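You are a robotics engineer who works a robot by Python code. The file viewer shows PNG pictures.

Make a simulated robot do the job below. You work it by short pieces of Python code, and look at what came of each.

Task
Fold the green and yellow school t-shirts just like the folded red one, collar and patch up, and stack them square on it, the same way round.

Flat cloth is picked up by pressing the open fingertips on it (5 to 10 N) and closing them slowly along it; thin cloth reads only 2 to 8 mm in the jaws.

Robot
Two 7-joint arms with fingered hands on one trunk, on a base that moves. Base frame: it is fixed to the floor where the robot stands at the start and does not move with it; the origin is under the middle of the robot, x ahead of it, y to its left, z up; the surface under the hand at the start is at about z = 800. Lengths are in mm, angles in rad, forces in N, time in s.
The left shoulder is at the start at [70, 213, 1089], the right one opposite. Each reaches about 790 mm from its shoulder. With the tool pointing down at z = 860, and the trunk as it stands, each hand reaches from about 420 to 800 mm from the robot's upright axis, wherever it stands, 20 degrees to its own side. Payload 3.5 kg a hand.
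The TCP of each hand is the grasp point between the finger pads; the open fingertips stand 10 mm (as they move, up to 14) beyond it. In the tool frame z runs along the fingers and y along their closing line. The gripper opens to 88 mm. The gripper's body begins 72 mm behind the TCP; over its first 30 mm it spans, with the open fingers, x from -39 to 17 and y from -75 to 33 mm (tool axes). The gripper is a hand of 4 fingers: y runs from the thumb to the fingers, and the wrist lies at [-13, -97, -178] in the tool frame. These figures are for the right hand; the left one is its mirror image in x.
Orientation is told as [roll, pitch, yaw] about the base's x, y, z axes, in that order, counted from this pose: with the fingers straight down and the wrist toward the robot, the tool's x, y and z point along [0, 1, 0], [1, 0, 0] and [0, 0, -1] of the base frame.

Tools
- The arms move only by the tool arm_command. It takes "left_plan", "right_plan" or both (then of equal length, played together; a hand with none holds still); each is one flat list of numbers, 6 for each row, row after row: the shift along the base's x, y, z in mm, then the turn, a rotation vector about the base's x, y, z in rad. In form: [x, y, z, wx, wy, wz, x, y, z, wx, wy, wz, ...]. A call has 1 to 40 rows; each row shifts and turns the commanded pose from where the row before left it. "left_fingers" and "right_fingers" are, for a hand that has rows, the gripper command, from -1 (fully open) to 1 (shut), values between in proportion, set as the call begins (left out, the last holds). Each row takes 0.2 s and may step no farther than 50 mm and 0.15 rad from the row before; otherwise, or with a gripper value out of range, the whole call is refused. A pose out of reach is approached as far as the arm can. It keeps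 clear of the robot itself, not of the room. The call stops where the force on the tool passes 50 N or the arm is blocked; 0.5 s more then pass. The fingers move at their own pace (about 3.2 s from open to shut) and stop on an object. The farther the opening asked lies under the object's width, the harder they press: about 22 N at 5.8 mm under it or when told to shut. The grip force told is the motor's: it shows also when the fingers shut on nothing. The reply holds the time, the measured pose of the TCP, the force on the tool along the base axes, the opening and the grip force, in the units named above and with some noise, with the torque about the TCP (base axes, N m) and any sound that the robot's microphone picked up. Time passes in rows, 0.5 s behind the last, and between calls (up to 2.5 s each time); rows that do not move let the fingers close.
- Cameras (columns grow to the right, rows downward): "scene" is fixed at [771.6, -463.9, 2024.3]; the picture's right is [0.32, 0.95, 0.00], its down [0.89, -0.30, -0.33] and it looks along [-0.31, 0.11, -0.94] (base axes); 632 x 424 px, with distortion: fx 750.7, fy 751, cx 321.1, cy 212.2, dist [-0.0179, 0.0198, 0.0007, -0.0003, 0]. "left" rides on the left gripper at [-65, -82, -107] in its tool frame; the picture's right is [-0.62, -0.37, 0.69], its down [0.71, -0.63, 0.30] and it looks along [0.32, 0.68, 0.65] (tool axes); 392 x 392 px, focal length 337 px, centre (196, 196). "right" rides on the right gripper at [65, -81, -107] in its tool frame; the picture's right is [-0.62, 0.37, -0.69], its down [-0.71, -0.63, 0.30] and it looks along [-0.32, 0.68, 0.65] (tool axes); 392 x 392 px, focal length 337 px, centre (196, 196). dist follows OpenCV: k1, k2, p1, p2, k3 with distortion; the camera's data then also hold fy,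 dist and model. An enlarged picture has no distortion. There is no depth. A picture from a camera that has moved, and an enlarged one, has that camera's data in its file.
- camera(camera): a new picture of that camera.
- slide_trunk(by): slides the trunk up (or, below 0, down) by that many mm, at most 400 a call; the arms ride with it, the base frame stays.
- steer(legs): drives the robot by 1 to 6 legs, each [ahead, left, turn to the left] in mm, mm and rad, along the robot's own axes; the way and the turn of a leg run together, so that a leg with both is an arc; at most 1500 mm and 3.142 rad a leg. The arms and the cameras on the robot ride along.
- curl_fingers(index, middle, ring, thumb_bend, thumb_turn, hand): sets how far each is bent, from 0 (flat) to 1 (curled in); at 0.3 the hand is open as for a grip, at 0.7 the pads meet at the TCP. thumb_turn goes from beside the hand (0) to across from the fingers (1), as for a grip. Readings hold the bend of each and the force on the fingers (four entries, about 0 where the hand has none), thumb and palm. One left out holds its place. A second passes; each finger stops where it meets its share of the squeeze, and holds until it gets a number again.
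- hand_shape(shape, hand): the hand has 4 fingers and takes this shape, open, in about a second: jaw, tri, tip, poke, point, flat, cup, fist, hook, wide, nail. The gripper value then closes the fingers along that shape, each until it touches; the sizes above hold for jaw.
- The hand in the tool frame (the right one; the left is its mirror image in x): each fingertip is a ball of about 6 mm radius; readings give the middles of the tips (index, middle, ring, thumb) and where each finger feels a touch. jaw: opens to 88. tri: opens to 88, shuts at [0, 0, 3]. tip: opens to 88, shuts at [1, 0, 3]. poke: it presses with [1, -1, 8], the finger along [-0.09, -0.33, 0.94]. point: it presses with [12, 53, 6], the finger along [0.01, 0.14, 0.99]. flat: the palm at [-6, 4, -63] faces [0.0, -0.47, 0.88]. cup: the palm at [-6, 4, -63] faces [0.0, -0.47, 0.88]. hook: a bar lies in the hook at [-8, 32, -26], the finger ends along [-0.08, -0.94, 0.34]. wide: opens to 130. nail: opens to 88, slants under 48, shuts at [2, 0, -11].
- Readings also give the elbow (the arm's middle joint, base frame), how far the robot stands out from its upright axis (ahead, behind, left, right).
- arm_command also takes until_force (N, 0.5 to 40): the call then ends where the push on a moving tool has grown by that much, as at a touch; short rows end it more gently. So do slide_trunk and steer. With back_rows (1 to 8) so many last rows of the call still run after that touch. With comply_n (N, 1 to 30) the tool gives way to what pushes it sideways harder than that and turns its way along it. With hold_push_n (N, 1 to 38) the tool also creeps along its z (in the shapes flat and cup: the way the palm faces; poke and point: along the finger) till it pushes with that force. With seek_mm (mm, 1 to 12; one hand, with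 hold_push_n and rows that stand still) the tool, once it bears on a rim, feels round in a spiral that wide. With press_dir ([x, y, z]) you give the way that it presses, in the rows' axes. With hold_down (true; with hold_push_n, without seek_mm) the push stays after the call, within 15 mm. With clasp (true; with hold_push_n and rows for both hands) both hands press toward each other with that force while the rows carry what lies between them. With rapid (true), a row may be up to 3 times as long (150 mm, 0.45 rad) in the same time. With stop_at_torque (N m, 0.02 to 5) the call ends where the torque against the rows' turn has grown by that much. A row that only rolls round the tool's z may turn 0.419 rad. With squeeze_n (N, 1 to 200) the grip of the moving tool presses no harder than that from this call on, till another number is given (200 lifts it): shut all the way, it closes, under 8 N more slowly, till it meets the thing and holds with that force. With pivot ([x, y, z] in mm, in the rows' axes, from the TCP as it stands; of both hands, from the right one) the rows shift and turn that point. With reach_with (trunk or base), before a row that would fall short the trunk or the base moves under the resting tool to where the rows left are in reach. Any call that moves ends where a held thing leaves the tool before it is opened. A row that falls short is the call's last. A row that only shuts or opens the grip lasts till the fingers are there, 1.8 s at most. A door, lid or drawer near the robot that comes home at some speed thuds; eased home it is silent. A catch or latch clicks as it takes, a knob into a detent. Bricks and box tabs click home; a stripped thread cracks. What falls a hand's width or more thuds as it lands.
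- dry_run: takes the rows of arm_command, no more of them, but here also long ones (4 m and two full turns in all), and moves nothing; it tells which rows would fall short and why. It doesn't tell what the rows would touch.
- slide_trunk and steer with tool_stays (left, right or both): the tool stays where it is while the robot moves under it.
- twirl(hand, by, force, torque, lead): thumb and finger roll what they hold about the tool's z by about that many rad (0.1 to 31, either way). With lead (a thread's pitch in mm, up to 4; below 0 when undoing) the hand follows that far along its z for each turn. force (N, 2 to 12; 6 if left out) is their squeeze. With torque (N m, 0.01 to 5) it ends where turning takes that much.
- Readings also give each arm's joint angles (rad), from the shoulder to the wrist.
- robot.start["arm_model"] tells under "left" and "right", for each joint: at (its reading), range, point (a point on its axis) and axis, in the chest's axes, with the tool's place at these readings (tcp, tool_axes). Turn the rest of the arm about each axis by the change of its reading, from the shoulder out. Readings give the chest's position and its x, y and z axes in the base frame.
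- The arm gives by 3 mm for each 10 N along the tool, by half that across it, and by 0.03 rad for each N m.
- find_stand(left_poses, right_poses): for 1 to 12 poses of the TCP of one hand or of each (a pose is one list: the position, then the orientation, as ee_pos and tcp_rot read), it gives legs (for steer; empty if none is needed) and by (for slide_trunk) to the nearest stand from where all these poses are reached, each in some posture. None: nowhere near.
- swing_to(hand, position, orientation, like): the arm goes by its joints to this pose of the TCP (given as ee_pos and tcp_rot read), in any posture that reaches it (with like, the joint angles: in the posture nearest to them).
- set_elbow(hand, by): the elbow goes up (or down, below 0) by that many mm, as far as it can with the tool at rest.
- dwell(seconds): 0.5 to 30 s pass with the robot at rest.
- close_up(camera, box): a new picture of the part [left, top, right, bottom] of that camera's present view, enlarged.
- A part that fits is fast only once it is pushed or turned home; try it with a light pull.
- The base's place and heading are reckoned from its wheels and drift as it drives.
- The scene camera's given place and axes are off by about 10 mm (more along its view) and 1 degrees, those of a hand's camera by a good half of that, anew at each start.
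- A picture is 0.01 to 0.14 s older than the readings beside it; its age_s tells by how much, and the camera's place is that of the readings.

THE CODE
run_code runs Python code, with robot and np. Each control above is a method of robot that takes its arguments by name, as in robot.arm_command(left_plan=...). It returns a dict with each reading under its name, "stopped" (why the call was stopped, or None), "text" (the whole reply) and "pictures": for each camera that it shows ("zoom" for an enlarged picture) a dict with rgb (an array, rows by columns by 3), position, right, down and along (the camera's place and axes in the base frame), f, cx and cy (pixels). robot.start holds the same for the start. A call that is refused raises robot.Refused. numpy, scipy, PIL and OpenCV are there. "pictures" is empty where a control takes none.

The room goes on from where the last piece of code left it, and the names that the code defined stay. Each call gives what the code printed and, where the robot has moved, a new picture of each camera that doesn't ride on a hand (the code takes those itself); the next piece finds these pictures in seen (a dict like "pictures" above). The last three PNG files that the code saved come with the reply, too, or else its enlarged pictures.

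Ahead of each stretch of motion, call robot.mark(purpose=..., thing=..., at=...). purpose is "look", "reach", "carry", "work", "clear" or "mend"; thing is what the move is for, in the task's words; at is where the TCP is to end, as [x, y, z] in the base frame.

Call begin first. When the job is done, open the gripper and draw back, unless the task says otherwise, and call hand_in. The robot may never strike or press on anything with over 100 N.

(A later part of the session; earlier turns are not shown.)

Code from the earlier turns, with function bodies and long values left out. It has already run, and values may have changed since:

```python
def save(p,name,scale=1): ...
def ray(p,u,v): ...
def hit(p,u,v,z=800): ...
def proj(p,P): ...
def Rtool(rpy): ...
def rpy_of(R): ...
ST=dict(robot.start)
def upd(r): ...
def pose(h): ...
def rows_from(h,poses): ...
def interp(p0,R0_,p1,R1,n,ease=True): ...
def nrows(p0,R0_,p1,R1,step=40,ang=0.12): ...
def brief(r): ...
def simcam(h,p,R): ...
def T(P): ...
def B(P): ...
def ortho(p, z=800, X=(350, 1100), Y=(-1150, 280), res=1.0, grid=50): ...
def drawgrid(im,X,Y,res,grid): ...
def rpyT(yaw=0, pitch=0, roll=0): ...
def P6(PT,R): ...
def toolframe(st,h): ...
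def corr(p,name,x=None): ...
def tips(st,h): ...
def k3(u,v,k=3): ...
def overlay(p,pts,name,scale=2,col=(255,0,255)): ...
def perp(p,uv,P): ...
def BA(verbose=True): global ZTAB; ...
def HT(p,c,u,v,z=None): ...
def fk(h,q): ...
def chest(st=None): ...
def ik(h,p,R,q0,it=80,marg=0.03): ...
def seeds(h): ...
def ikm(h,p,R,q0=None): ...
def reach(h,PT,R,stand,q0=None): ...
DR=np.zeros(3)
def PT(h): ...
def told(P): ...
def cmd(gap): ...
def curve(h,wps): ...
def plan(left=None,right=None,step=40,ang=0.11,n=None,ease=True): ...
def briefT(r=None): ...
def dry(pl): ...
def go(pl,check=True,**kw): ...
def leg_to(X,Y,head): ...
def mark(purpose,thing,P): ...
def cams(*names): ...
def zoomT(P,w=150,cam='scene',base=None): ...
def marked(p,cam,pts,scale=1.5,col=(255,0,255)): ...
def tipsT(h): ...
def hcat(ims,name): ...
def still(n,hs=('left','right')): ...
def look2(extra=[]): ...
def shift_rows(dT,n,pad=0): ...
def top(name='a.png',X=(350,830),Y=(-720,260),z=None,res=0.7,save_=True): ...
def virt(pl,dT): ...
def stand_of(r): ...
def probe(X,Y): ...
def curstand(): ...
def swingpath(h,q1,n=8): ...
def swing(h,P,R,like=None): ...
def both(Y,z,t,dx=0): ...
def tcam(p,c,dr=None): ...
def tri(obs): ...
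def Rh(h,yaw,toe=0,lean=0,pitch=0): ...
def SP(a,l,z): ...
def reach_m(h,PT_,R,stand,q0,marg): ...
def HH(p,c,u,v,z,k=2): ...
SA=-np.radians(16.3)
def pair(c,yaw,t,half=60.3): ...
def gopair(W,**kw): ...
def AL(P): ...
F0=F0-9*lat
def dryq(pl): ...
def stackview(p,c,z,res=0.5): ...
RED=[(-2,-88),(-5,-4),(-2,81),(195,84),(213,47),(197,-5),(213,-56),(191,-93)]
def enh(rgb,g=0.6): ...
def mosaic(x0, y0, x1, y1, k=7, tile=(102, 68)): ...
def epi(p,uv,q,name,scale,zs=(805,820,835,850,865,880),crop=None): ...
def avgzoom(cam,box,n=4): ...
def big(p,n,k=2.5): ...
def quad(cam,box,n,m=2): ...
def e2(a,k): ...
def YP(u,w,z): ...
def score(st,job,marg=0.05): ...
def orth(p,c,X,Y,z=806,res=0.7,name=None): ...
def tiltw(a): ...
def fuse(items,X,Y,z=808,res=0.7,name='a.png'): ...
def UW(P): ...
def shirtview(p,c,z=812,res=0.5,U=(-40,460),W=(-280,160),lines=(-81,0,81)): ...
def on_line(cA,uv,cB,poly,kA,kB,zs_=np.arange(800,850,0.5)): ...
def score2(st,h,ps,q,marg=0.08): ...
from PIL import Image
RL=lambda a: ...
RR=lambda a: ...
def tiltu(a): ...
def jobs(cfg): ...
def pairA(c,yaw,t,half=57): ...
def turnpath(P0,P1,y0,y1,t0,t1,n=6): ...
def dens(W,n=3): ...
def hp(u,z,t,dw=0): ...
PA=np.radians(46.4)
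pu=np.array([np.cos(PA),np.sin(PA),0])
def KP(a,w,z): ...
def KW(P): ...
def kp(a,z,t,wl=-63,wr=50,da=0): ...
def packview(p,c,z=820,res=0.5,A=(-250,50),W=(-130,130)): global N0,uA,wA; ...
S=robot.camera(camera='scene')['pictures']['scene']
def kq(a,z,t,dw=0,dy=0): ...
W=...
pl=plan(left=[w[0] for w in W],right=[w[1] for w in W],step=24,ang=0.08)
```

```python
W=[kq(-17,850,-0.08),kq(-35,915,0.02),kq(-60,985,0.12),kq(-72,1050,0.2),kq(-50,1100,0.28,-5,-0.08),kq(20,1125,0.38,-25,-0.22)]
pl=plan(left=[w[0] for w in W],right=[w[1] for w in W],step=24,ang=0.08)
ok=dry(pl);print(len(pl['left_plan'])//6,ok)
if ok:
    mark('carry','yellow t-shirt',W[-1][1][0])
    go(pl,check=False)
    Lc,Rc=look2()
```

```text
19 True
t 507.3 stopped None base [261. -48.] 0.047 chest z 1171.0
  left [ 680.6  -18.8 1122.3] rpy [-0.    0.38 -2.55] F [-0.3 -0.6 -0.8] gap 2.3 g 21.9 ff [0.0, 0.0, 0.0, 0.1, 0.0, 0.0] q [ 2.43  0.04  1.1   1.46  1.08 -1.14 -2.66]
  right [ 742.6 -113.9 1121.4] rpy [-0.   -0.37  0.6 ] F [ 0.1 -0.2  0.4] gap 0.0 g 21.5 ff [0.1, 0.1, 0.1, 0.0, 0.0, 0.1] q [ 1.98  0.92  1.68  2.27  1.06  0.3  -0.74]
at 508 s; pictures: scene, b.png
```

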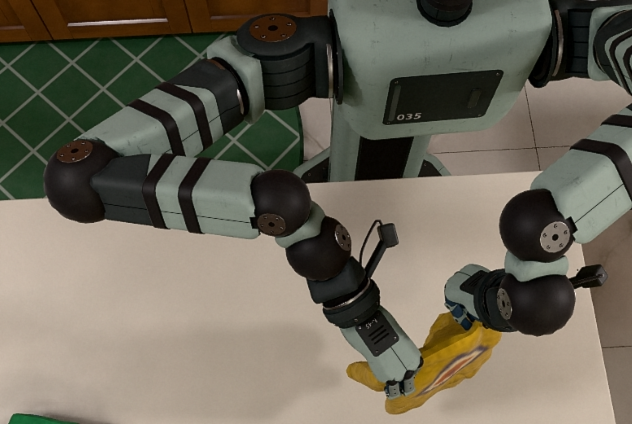

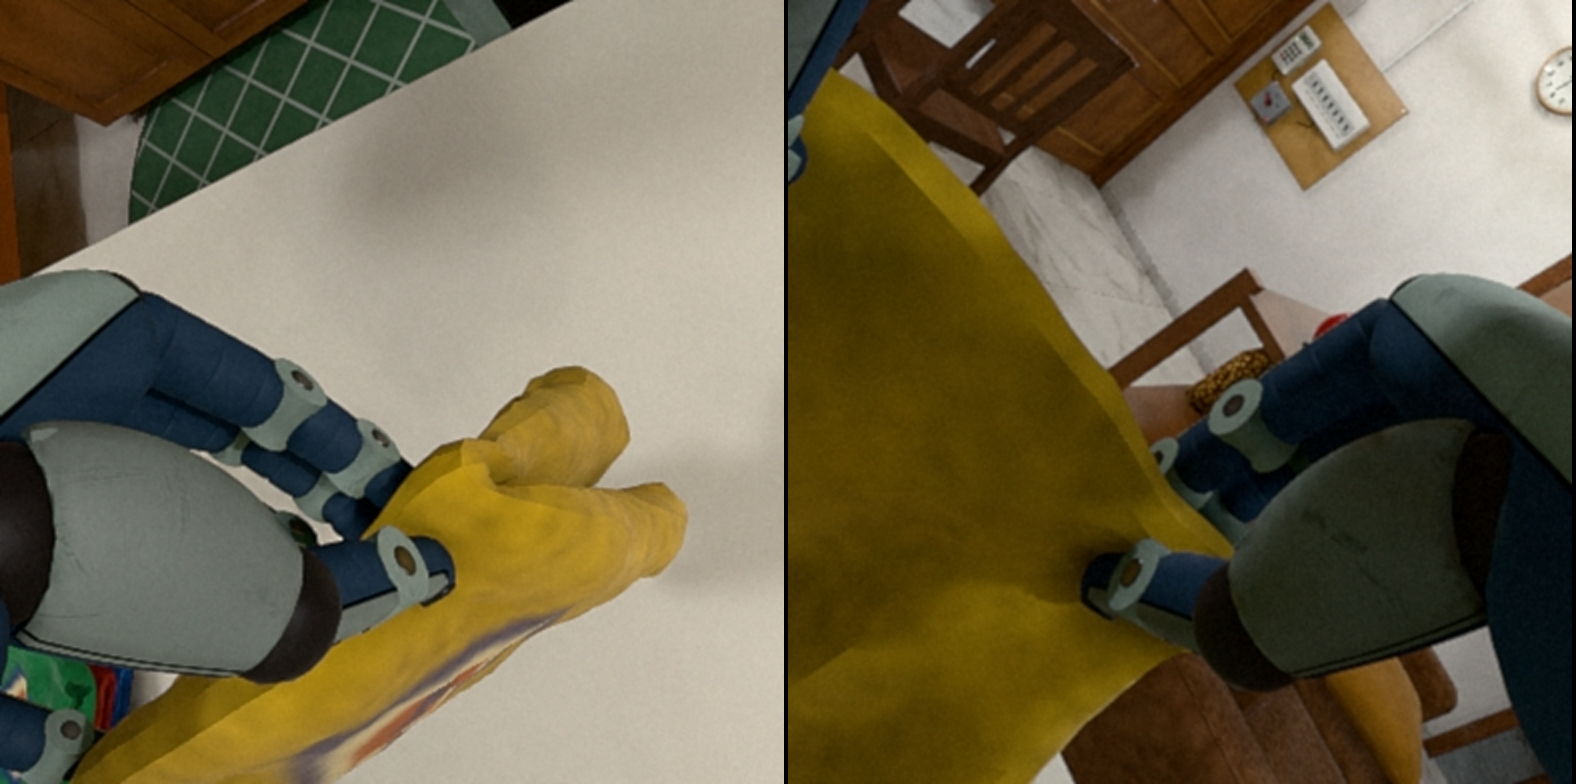

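```python
z=robot.close_up(camera='scene',box=[320,280,520,424])['pictures']['zoom']
Image.fromarray(z['rgb']).resize((1200,864),Image.BICUBIC).save('a.png')
z2=robot.close_up(camera='left',box=[180,150,380,350])['pictures']['zoom']
Image.fromarray(z2['rgb']).resize((800,800),Image.BICUBIC).save('b.png')
```

```text
at 509 s; pictures: a.png, b.png
```

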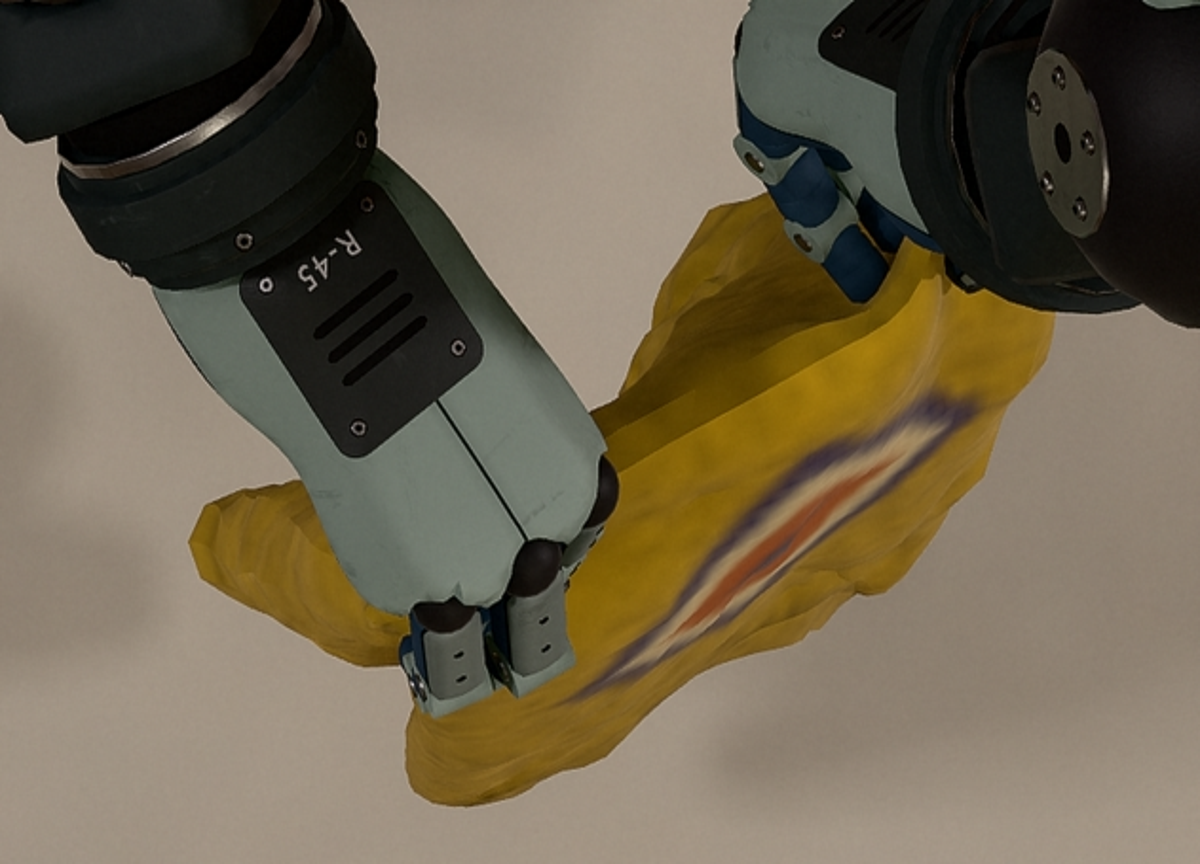

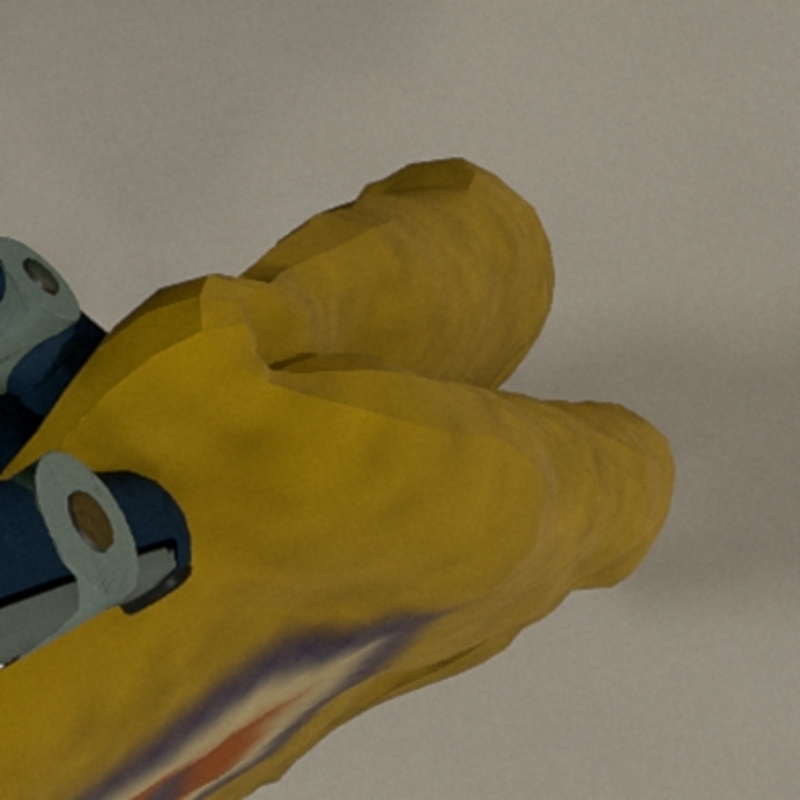

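```python
qL=np.array(ST['left_joint angles']);qR=np.array(ST['right_joint angles'])
LD=[(120,1130,0.5),(220,1125,0.65),(290,1110,0.7),(290,1050,0.7),(215,1036,0.7),(140,1026,0.7),(100,1010,0.7),(60,980,0.7),(30,937,0.7),(12,901,0.7),(-1,886,0.7),(-30,886,0.7),(-50,920,0.6)]
for s in [(333,-478,-0.64),(350,-475,-0.62),(360,-470,-0.6),(345,-490,-0.62),(350,-450,-0.62),(350,-475,-0.54),(350,-450,-0.7)]:
    W=[pairA(SP(a,0,z),SA,t,56.5) for a,z,t in LD]
    oL,q1=score2(s+(1170,),'left',[W[0][0]]*3+[w[0] for w in W],qL);oR,q2=score2(s+(1170,),'right',[W[0][1]]*3+[w[1] for w in W],qR)
    print(s,np.int_(oL[3:]),np.int_(oR[3:]),q1.round(2),q2.round(2))
```

```text
(333, -478, -0.64) [0 0 0 0 0 0 0 0 0 0 0 0 0] [0 0 3 3 0 0 0 0 0 0 0 0 0] [ 2.57 -0.03  0.16  2.36  0.05 -0.25 -2.65] [ 1.62  0.01  0.83  2.2  -0.4   1.69 -1.26]
(350, -475, -0.62) [0 0 0 0 0 0 0 0 0 0 0 0 0] [0 0 0 0 0 0 0 0 0 0 0 0 0] [ 2.57 -0.04  0.24  2.38  0.07 -0.24 -2.59] [ 1.22  0.24  1.36  2.26  0.66  1.76 -0.85]
(360, -470, -0.6) [0 0 0 0 0 0 0 0 0 0 0 0 0] [0 0 0 0 0 0 0 0 0 0 0 0 0] [ 2.56 -0.06  0.31  2.37  0.1  -0.24 -2.56] [ 1.19  0.29  1.38  2.31  0.7   1.79 -0.84]
(345, -490, -0.62) [0 0 0 0 0 0 0 0 0 0 0 0 0] [0 0 0 0 0 0 0 0 0 0 0 0 0] [ 2.58 -0.05  0.17  2.41  0.02 -0.22 -2.64] [ 1.11  0.19  1.47  2.22  0.8   1.79 -0.83]
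(350, -450, -0.62) [0 0 3 0 0 0 0 0 0 0 0 0 0] [0 0 0 0 0 0 0 0 0 0 0 0 0] [ 2.55 -0.1   0.27  2.31  0.04 -0.28 -2.54] [ 1.46  0.26  1.11  2.3   0.36  1.68 -0.87]
(350, -475, -0.54) [  0   0   6   2  53 104 132 159 174 180 186 203 213] [0 0 0 0 0 0 0 0 0 0 0 0 0] [ 1.37 -0.32 -0.14  0.11  0.52 -1.93 -2.92] [ 1.09  0.32  1.48  2.31  0.79  1.83 -0.84]
(350, -450, -0.7) [0 0 0 0 0 0 0 0 0 0 0 0 0] [0 0 1 1 0 0 0 0 0 0 0 0 0] [ 2.56  0.    0.24  2.37  0.11 -0.24 -2.55] [ 1.77 -0.07  0.65  2.24 -0.62  1.63 -1.27]
at 509 s; pictures: none, as the robot has not moved
```

```python
print({k:ST[k] for k in ST if 'stand' in k or 'chest' in k})
z=robot.close_up(camera='scene',box=[290,100,470,220])['pictures']['zoom']
Image.fromarray(z['rgb']).resize((1080,720),Image.BICUBIC).save('a.png');print(z['rgb'].shape)
Zc=z
```

```text
{'stands out': [520.0, 260.0, 280.0, 500.0], 'chest position': [241.4, -115.7, 1171.0], 'chest axes': [[0.9742, -0.2258, -0.003], [0.2258, 0.9742, 0.0006], [0.0028, -0.0013, 1.0]]}
(421, 632, 3)
at 509 s; pictures: a.png
```

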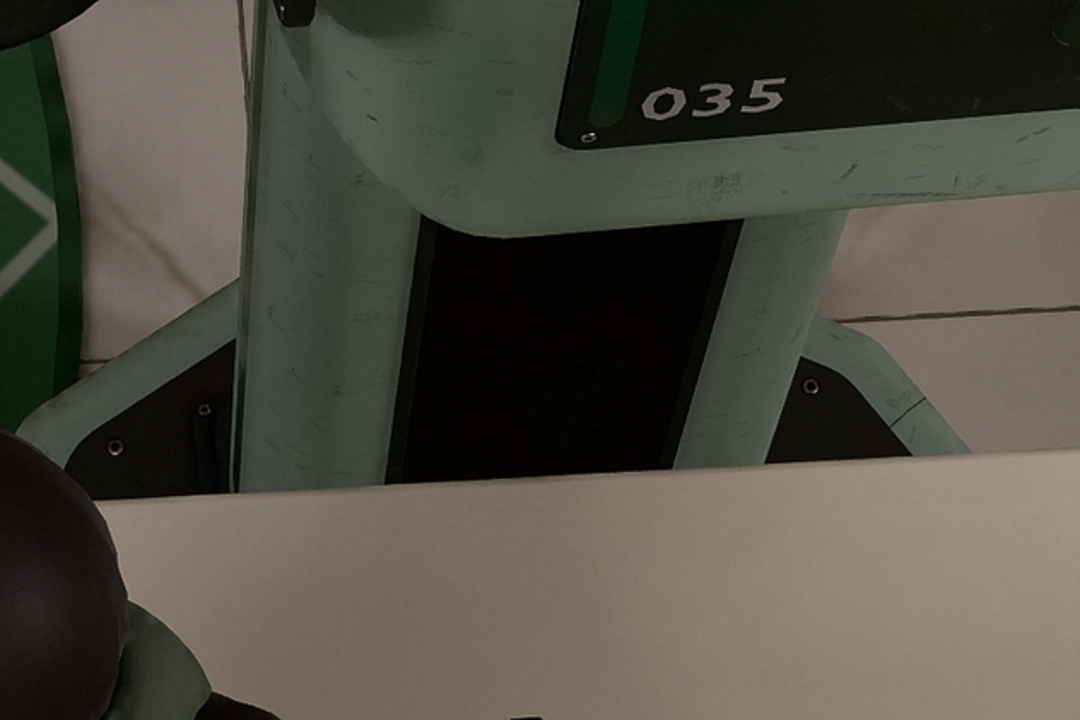

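```python
cam=tcam(S,'scene');st=curstand();h=st[2]
fw=np.array([np.cos(h),np.sin(h),0]);lf=np.array([-np.sin(h),np.cos(h),0]);o=np.array([st[0],st[1],0])
C=T(cam['position'])
def rayT(u,v):
    a=T(hit(cam,u,v,800));return (a-C)/np.linalg.norm(a-C)
def zp(u,v): return 290+(u+.5)/6-.5,100+(v+.5)/6-.5
xs=[]
for u,v in((585,218),(530,476)):
    d=rayT(*zp(u,v));t=((o-C)@lf)/(d@lf);P=C+t*d;print('centre',((P-o)@fw).round(),P[2].round());xs.append((P-o)@fw)
for x in(np.mean(xs),np.mean(xs)-40):
  for u,v in((850,210),(766,462),(745,220),(425,215),(300,480),(232,490)):
    d=rayT(*zp(u,v));t=((o+fw*x-C)@fw)/(d@fw);P=C+t*d;print(round(x),(u,v),((P-o)@lf).round(),P[2].round())
# chest lower front edge
for u,v in((1000,196),(500,237)):
    d=rayT(*zp(u,v))
    print([( ((C+(z-C[2])/d[2]*d-o)@fw).round(),((C+(z-C[2])/d[2]*d-o)@lf).round(),z) for z in(900,950,1000,1050)])
```

```text
centre -53.0 655.0
centre -56.0 425.0
-54 (850, 210) 93.0 637.0
-54 (766, 462) 92.0 419.0
-54 (745, 220) 57.0 638.0
-54 (425, 215) -54.0 666.0
-54 (300, 480) -90.0 448.0
-54 (232, 490) -115.0 445.0
-94 (850, 210) 112.0 552.0
-94 (766, 462) 111.0 321.0
-94 (745, 220) 74.0 553.0
-94 (425, 215) -44.0 583.0
-94 (300, 480) -82.0 352.0
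-94 (232, 490) -109.0 348.0
[(np.float64(70.0), np.float64(76.0), 900), (np.float64(93.0), np.float64(62.0), 950), (np.float64(117.0), np.float64(49.0), 1000), (np.float64(140.0), np.float64(36.0), 1050)]
[(np.float64(67.0), np.float64(-63.0), 900), (np.float64(91.0), np.float64(-70.0), 950), (np.float64(114.0), np.float64(-77.0), 1000), (np.float64(138.0), np.float64(-84.0), 1050)]
at 509 s; pictures: none, as the robot has not moved
```

```python
for s in [(322,-495,-0.62),(322,-505,-0.6),(325,-490,-0.6),(322,-510,-0.56),(322,-500,-0.58)]:
    W=[pairA(SP(a,0,z),SA,t,56.5) for a,z,t in LD]
    oL,q1=score2(s+(1170,),'left',[W[0][0]]*3+[w[0] for w in W],qL);oR,q2=score2(s+(1170,),'right',[W[0][1]]*3+[w[1] for w in W],qR)
    print(s,np.int_(oL[3:]),np.int_(oR[3:]),q1.round(2),q2.round(2))
print(leg_to(322,-500,-0.6))
```

```text
(322, -495, -0.62) [ 0  0  4  0 18  0  0  0  0  0  0  0  0] [ 0  0 10 10  0  0  0  0  0  0  0  0  0] [ 2.56 -0.3  -0.12  2.35 -0.34 -0.25 -2.67] [ 1.55  0.02  0.92  2.16 -0.32  1.7  -1.29]
(322, -505, -0.6) [0 0 3 0 0 0 0 0 0 0 0 0 0] [0 0 6 6 0 0 0 0 0 0 0 0 0] [ 2.57 -0.3  -0.12  2.36 -0.35 -0.24 -2.7 ] [ 1.52  0.02  0.96  2.16 -0.27  1.74 -1.27]
(325, -490, -0.6) [ 0  0  7  0 15  0  0  0  0  0  0  0  0] [0 0 1 1 0 0 0 0 0 0 0 0 0] [ 2.57 -0.29 -0.06  2.33 -0.31 -0.26 -2.65] [ 1.58  0.03  0.89  2.19 -0.33  1.72 -1.26]
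(322, -510, -0.56) [ 0  0 10  0 14  0  0  0  0  0  0  0  0] [0 0 0 0 0 0 0 0 0 0 0 0 0] [ 2.57 -0.3  -0.08  2.34 -0.32 -0.26 -2.7 ] [ 1.23  0.15  1.34  2.17  0.48  1.79 -0.98]
(322, -500, -0.58) [ 0  0 10  0 14  0  0  0  0  0  0  0  0] [0 0 0 0 0 0 0 0 0 0 0 0 0] [ 2.57 -0.3  -0.07  2.33 -0.32 -0.26 -2.68] [ 1.46  0.1   1.05  2.18 -0.04  1.74 -1.16]
[186.31739202923953, -425.6651944827393, -0.6472713633111155]
at 509 s; pictures: none, as the robot has not moved
```

```python
mark('carry','yellow t-shirt',SP(200,-56,1125))
r=upd(robot.steer(legs=[leg_to(326,-503,-0.61)]));briefT(r)
print(r['text'][:300])
Lc,Rc=look2()
print(RED,F0,SA)
```

```text
t 512.6 stopped None base [ 320. -504.] -0.611 chest z 1173.8
  left [ 668.  -736.8 1122. ] rpy [-0.    0.38  3.08] F [-0.1 -0.2 -0.3] gap 2.3 g 21.8 ff [0.1, 0.1, 0.0, 0.1, 0.0, 0.1] q [ 2.42 -0.04  1.1   1.4   1.08 -1.16 -2.64]
  right [ 660.9 -849.7 1122.8] rpy [-0.   -0.38 -0.06] F [0.3 0.2 0.5] gap 0.0 g 22.3 ff [0.0, 0.0, 0.0, 0.0, 0.0, 0.1] q [ 1.95  1.01  1.69  2.29  1.01  0.28 -0.8 ]
t: 512.6
left_ee_pos: [446.1, -890.4, 1122.0]
left_tcp_rot: [-0.003, 0.382, 2.803]
left_wrist_force: [-0.2, -0.2, -0.3]
left_ft_torque: [-0.02, 0.03, -0.03]
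left_finger_gap: 2.3
left_grasp_force: 21.8
left_shape: jaw
left_bend: [0.67, 0.7, 0.71, 0.69, 1.0]
left_finger forces: [0.1, 0.1, 0.0, 0.1, 0.
[(-2, -88), (-5, -4), (-2, 81), (195, 84), (213, 47), (197, -5), (213, -56), (191, -93)] [ 763.47399962 -602.63824763    0.        ] -0.2844886680750757
at 514 s; pictures: scene, b.png
```

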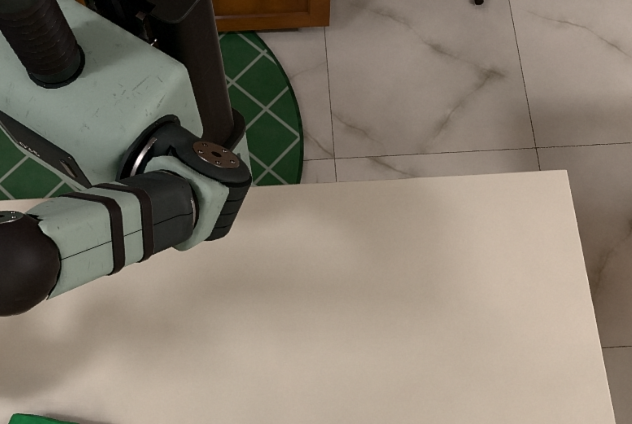

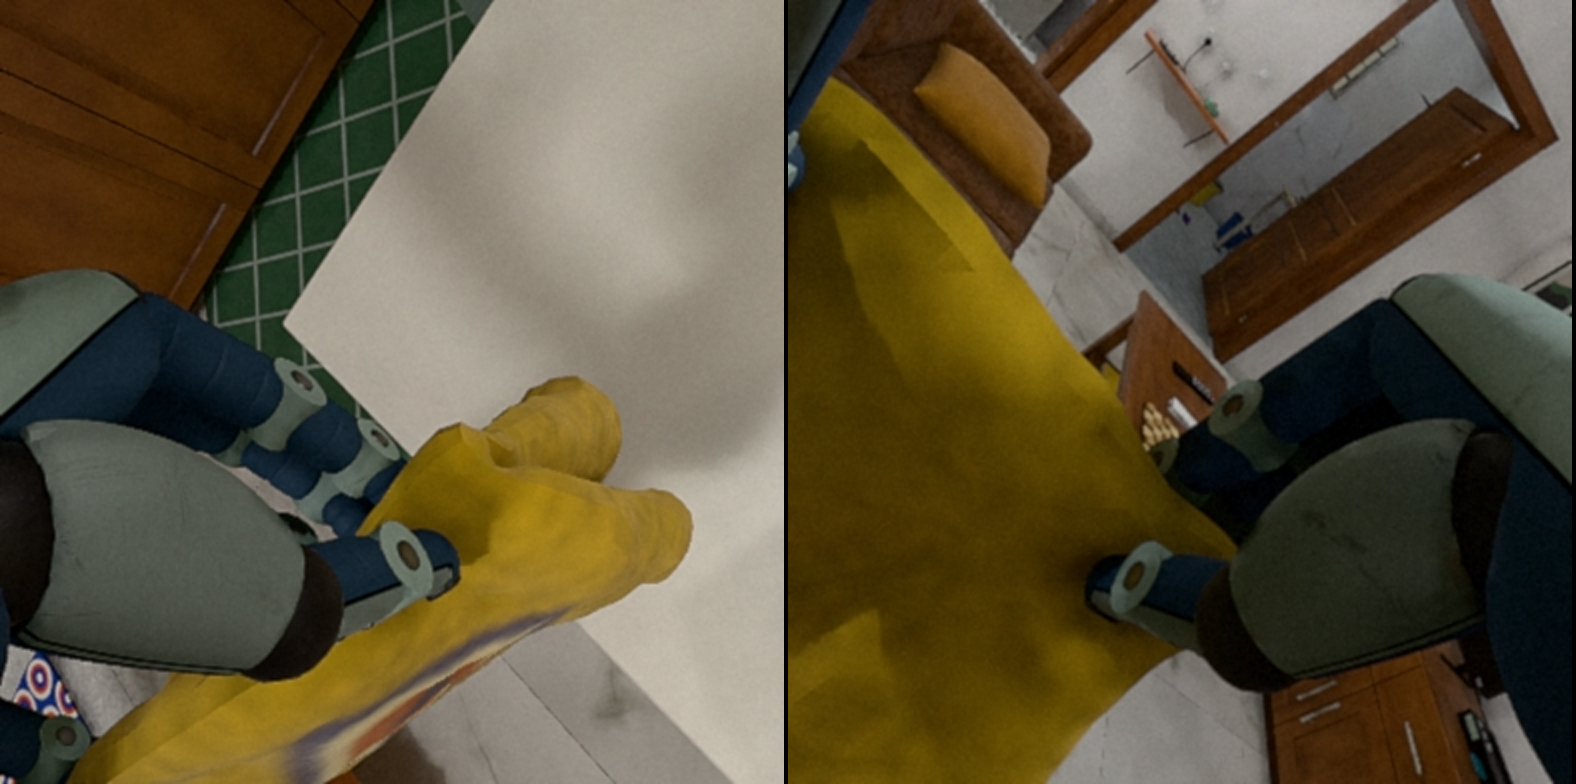

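```python
print(AL(PT('left')),AL(PT('right')))
def sp(a,l,z,t=0.7,dy=0,half=56.5): return pairA(SP(a,l,z),SA+dy,t,half)
mark('carry','yellow t-shirt',SP(140,-176,1128))
gopair([sp(40,-175,1128,0.52,0.1),sp(140,-120,1128,0.68)],step=28)
Lc,Rc=look2()
Image.fromarray(np.hstack([stackview(Lc,'left',z) for z in (838,858)])).save('a.png')
```

```text
[ -54.  -155.6 1122. ] [ -29.1 -265.9 1122.8]
t 517.4 stopped None base [ 320. -504.] -0.611 chest z 1173.6
  left [ 879.6 -704.1 1126.3] rpy [-0.    0.68  2.85] F [-0.5 -0.  -0.3] gap 2.1 g 21.8 ff [0.1, 0.0, 0.1, 0.0, 0.0, 0.0] q [ 2.53 -0.13  0.24  1.28  0.22 -1.21 -2.75]
  right [ 847.8 -809.7 1127.4] rpy [-0.01 -0.68 -0.28] F [-0.  -0.2  0.3] gap 0.0 g 22.1 ff [0.1, 0.1, 0.0, 0.1, 0.1, 0.0] q [ 1.85  0.43  1.5   1.82  0.73  0.86 -0.81]
at 518 s; pictures: scene, b.png, a.png
```

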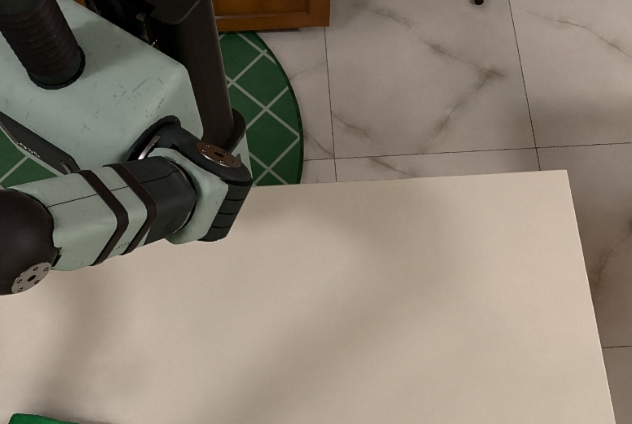

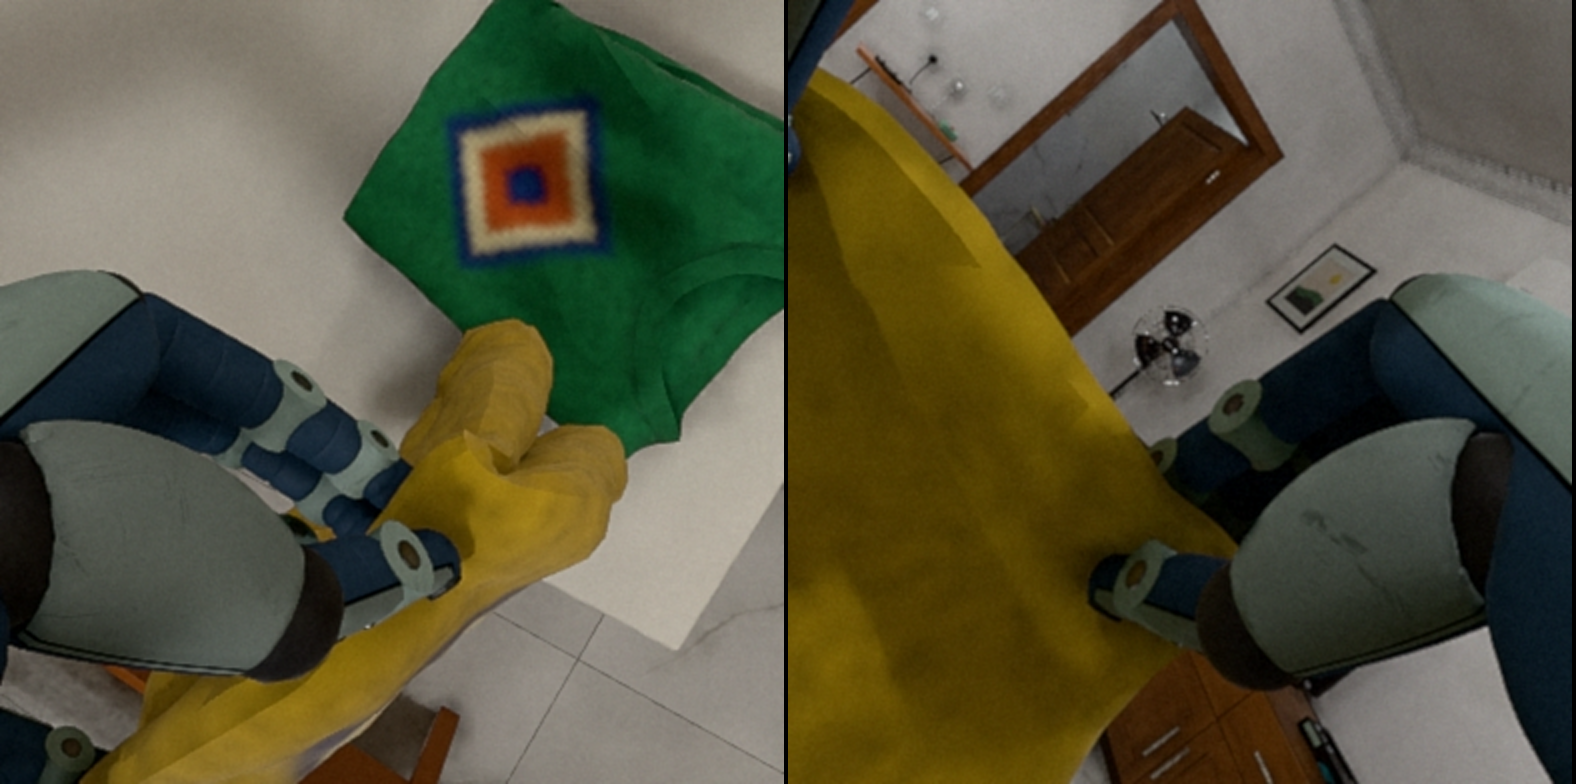

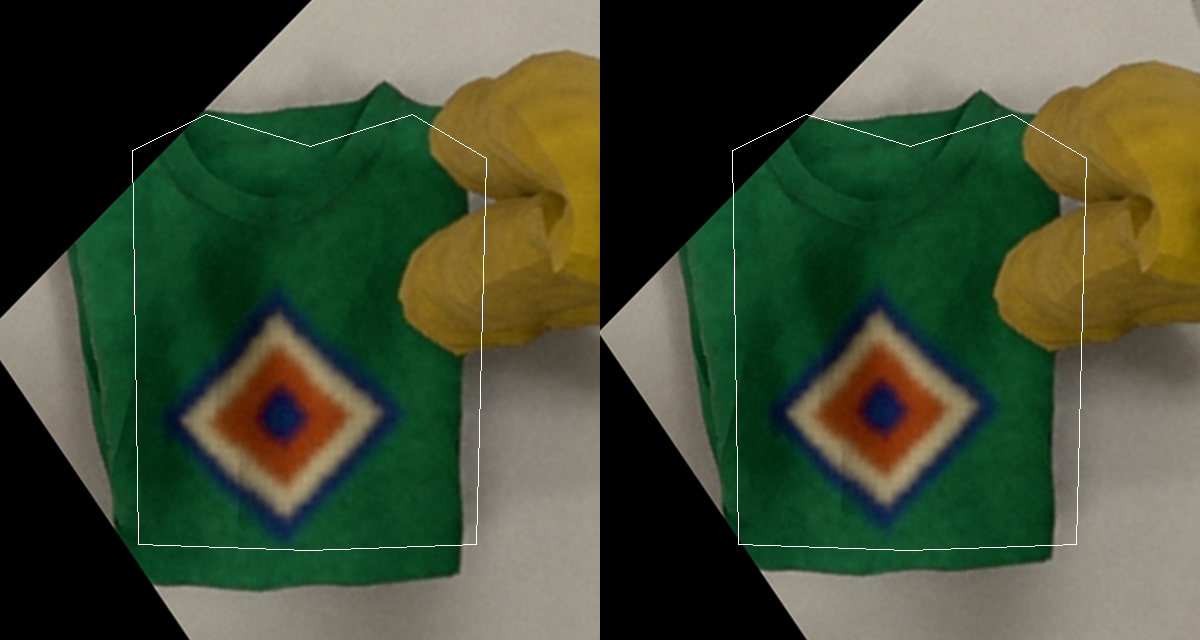

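```python
print('corner',HH(Lc,'left',677,650,802)+DR, HH(Lc,'left',783,487,802)+DR,HH(Lc,'left',548,582,802)+DR)
print('cam',AL(T(tcam(Lc,'left')['position'])+DR))
for nm,(u,v) in dict(foldR=(344,217),foldL=(492,2),foldM=(425,90),neckR=(680,441),neckback=(745,345),right=(465,330),right2=(548,415),left1=(560,3),left2=(783,120),patch=(524,184),p1=(446,117),p2=(601,97),p3=(613,254),p4=(463,268)).items():
    print(nm,[AL(HH(Lc,'left',u,v,z)+DR) for z in (845,865)])
L1=Lc
```

```text
corner [1044.73440157 -840.01663521  802.        ] [1043.81854209 -710.05997137  802.        ] [ 951.46455445 -842.61538355  802.        ]
cam [ 134.6    2.3 1256.3]
foldR [array([-14.8, -76. , 845. ]), array([ -7.5, -72.2, 865. ])]
foldL [array([-20.8,  71.8, 845. ]), array([-13.3,  68.4, 865. ])]
foldM [array([-21.7,  13.1, 845. ]), array([-14.1,  12.6, 865. ])]
neckR [array([227.6, -40.7, 845. ]), array([223.1, -38.6, 865. ])]
neckback [array([213. ,  21.3, 845. ]), array([209.2,  20.4, 865. ])]
right [array([ 91.3, -77.3, 845. ]), array([ 93.4, -73.4, 865. ])]
right2 [array([163.8, -81.5, 845. ]), array([162.3, -77.4, 865. ])]
left1 [array([ 10.9,  92.8, 845. ]), array([ 17. ,  88.4, 865. ])]
left2 [array([143.2, 115.5, 845. ]), array([142.8, 110. , 865. ])]
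patch [array([ 60.7,   9.5, 845. ]), array([ 64.3,   9.2, 865. ])]
p1 [array([ -1.3,   9.3, 845. ]), array([  5.3,   9. , 865. ])]
p2 [array([ 62.4,  70. , 845. ]), array([ 65.9,  66.7, 865. ])]
p3 [array([126.1,  12.4, 845. ]), array([126.6,  11.9, 865. ])]
p4 [array([ 65.2, -49.9, 845. ]), array([ 68.6, -47.3, 865. ])]
at 518 s; pictures: none, as the robot has not moved
```

```python
W=[sp(225,-50,1124),sp(272,9,1105)]
pl=plan(left=[w[0] for w in W],right=[w[1] for w in W],step=24)
mark('carry','yellow t-shirt',W[-1][1][0])
go(pl)
Lc,Rc=look2();L2=Lc
Image.fromarray(np.hstack([stackview(Lc,'left',z) for z in (838,862)])).save('a.png')
```

```text
t 520.9 stopped None base [ 320. -504.] -0.611 chest z 1174.3
  left [1044.1 -617.8 1105.9] rpy [0.   0.7  2.86] F [-1.5 -3.2 -0.6] gap 2.1 g 21.3 ff [0.0, 0.0, 0.0, 0.1, 0.0, 0.1] q [ 2.15  0.09 -0.17  0.67 -0.39 -1.41 -2.6 ]
  right [1013.1 -732.3 1107. ] rpy [ 0.01 -0.71 -0.31] F [1.1 2.9 0.8] gap 0.0 g 21.8 ff [0.0, 0.0, 0.0, 0.0, 0.0, 0.0] q [ 1.75 -0.23  1.39  0.85  0.44  0.62 -1.01]
at 522 s; pictures: scene, b.png, a.png
```

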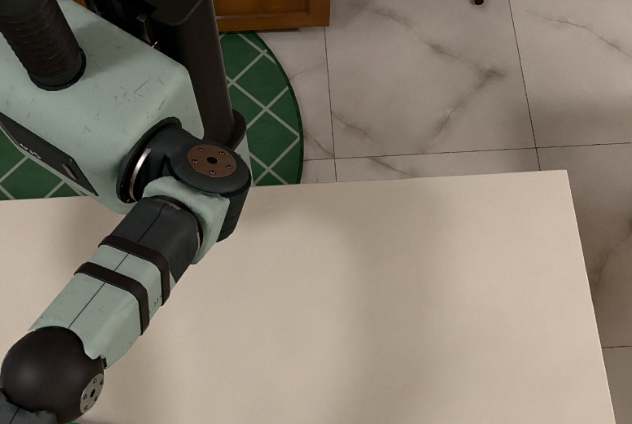

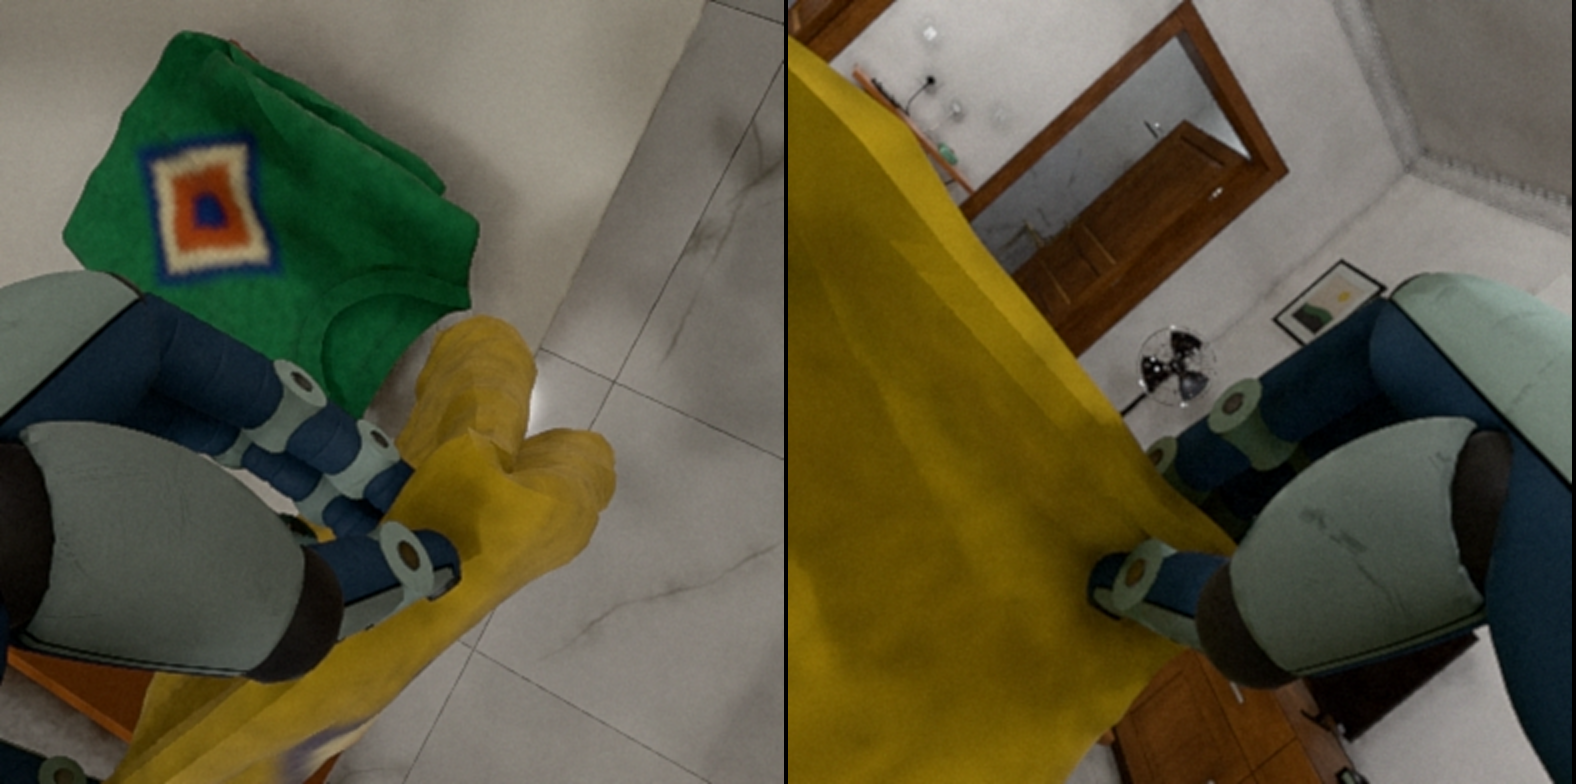

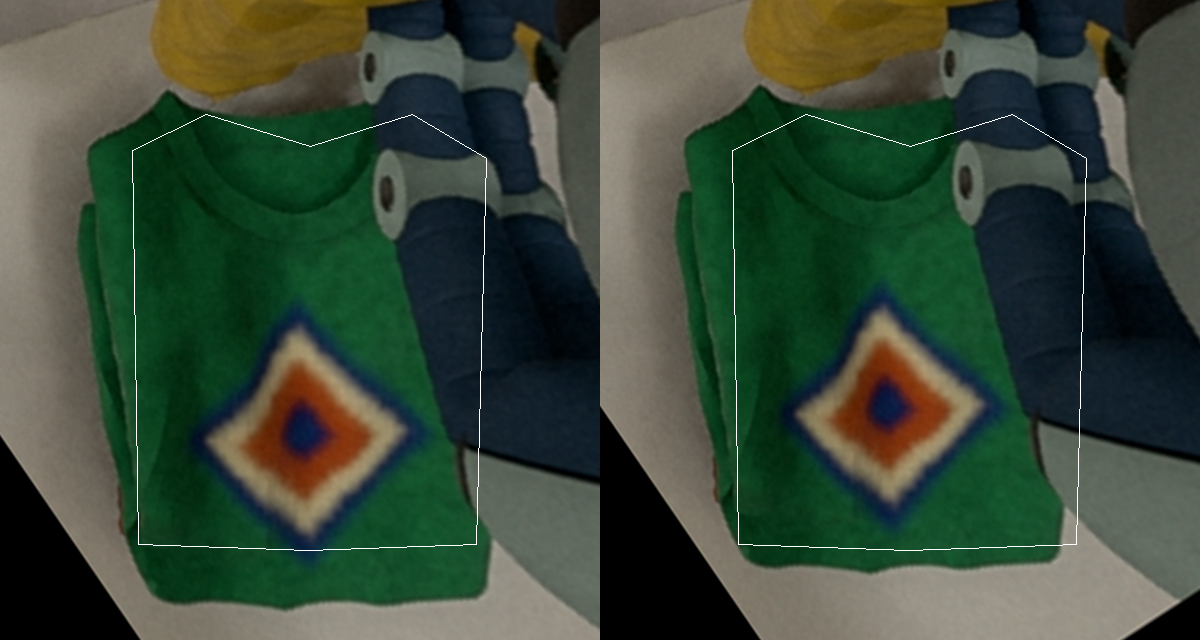

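```python
print(AL(PT('left')),AL(PT('right')))
def tri2(obs):
    A=np.zeros((3,3));b=np.zeros(3);rays=[]
    for p,c,(u,v) in obs:
        cam=tcam(p,c);d=ray(cam,*k3(u,v,2));d=d/np.linalg.norm(d);o=np.array(cam['position']);M=np.eye(3)-np.outer(d,d);A+=M;b+=M@o;rays.append((o,M))
    X=np.linalg.solve(A,b);return AL(T(X)+DR),round(float(max(np.linalg.norm(M@(X-o)) for o,M in rays)),1)
for nm,a,b in (('patch',(524,184),(209,209)),('p1',(446,117),(137,151)),('p2',(601,97),(254,133)),('p3',(613,254),(283,271)),('p4',(463,268),(163,283)),('foldR',(344,217),(63,236))):
    print(nm,tri2([(L1,'left',a),(L2,'left',b)]))
for nm,(u,v),z in (('neckL',(470,307),850),('shoulderL',(478,220),850),('hemL',(445,190),842),('foldL',(180,33),852),('red',(236,42),832),('neckback',(405,348),850)):
    print(nm,AL(HH(L2,'left',u,v,z)+DR))
print('table edge',HH(L2,'left',700,10,802)+DR,HH(L2,'left',540,350,802)+DR)
```

```text
[ 273.6   64.2 1105.9] [ 276.   -54.4 1107. ]
patch (array([ 64.3,   8.6, 861.6]), 0.9)
p1 (array([  8.5,   7.6, 870.5]), 1.9)
p2 (array([ 68.2,  64.5, 874.2]), 1.0)
p3 (array([126.6,  11.8, 862.4]), 0.2)
p4 (array([ 68.9, -47.4, 865.8]), 0.3)
foldR (array([ -6. , -72. , 868.1]), 0.5)
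neckL [224.6  69.  850. ]
shoulderL [195.8 108.  850. ]
hemL [168.2 107.8 842. ]
foldL [-18.8  74.3 852. ]
red [  2.5  90.4 832. ]
neckback [211.5  24.8 850. ]
table edge [1036.79089255 -405.21412979  802.        ] [1043.34717818 -610.89109477  802.        ]
at 522 s; pictures: none, as the robot has not moved
```

```python
for nm,(u,v) in (('hem left',(500,320)),('hem left2',(465,318)),('hem3',(535,365)),('hem4',(418,375)),('collar left',(600,433)),('collar2',(614,470))):
    print(nm,[AL(HH(L2,'left',u,v,z)+DR) for z in (915,960,1010)])
print(AL(T(tcam(L2,'left')['position'])+DR))
PATH=[(268,1068),(238,1050),(197,1036),(153,1016)]
W=[sp(a,8,z,half=55.5) for a,z in PATH]
pl=plan(left=[w[0] for w in W],right=[w[1] for w in W],step=14);print(len(pl['left_plan'])//6,dry(pl))
PATH2=[(111,984),(80,954),(58,927),(44,904),(34,890),(13,886),(-25,886)]
W2=W+[sp(a,8,z,half=55.5) for a,z in PATH2]
print(dry(plan(left=[w[0] for w in W2],right=[w[1] for w in W2],step=20)))
```

```text
hem left [array([246.6,  84.7, 915. ]), array([249.5,  91.4, 960. ]), array([ 252.7,   98.9, 1010. ])]
hem left2 [array([233.5,  74.2, 915. ]), array([238.2,  82.4, 960. ]), array([ 243.4,   91.6, 1010. ])]
hem3 [array([273. ,  80.1, 915. ]), array([272.2,  87.4, 960. ]), array([ 271.2,   95.7, 1010. ])]
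hem4 [array([234.6,  37.3, 915. ]), array([239.2,  50.7, 960. ]), array([ 244.2,   65.6, 1010. ])]
collar left [array([316.4,  76.9, 915. ]), array([309.5,  84.8, 960. ]), array([ 301.7,   93.5, 1010. ])]
collar2 [array([333.1,  68.5, 915. ]), array([323.8,  77.5, 960. ]), array([ 313.4,   87.6, 1010. ])]
[ 267.   132.6 1234.7]
14 True
True
at 522 s; pictures: scene
```

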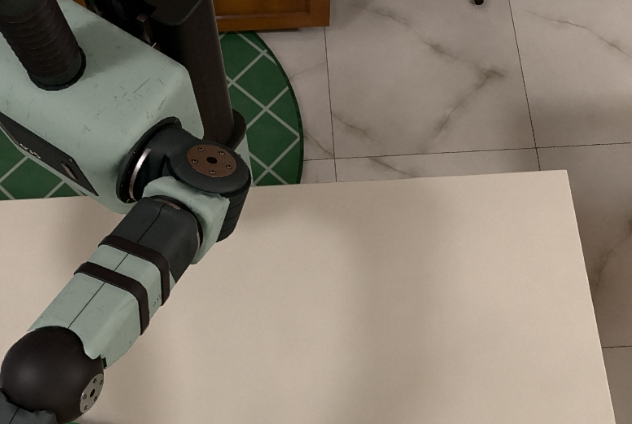

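```python
mark('carry','yellow t-shirt',W[-1][1][0])
go(pl,check=False)
Lc,Rc=look2();L3=Lc
print(AL(PT('left')),AL(PT('right')))
Image.fromarray(np.hstack([stackview(Lc,'left',z) for z in (850,875)])).save('a.png')
```

```text
t 526.2 stopped None base [ 320. -504.] -0.611 chest z 1173.5
  left [ 927.1 -583.6 1016. ] rpy [0.   0.69 2.86] F [-0.5 -0.1 -0.1] gap 2.1 g 21.8 ff [0.0, 0.1, 0.0, 0.0, 0.0, 0.0] q [ 2.45 -0.21 -0.38  1.64 -0.51 -0.76 -2.6 ]
  right [ 893.4 -686.2 1012.9] rpy [ 0.   -0.69 -0.27] F [ 0.2 -0.4  0.7] gap 0.0 g 22.1 ff [0.0, 0.0, 0.0, 0.0, 0.1, 0.0] q [ 1.66  0.01  1.32  1.6   0.5   1.12 -0.82]
[ 151.7   64.2 1016. ] [ 148.1  -43.8 1012.9]
at 527 s; pictures: scene, b.png, a.png
```

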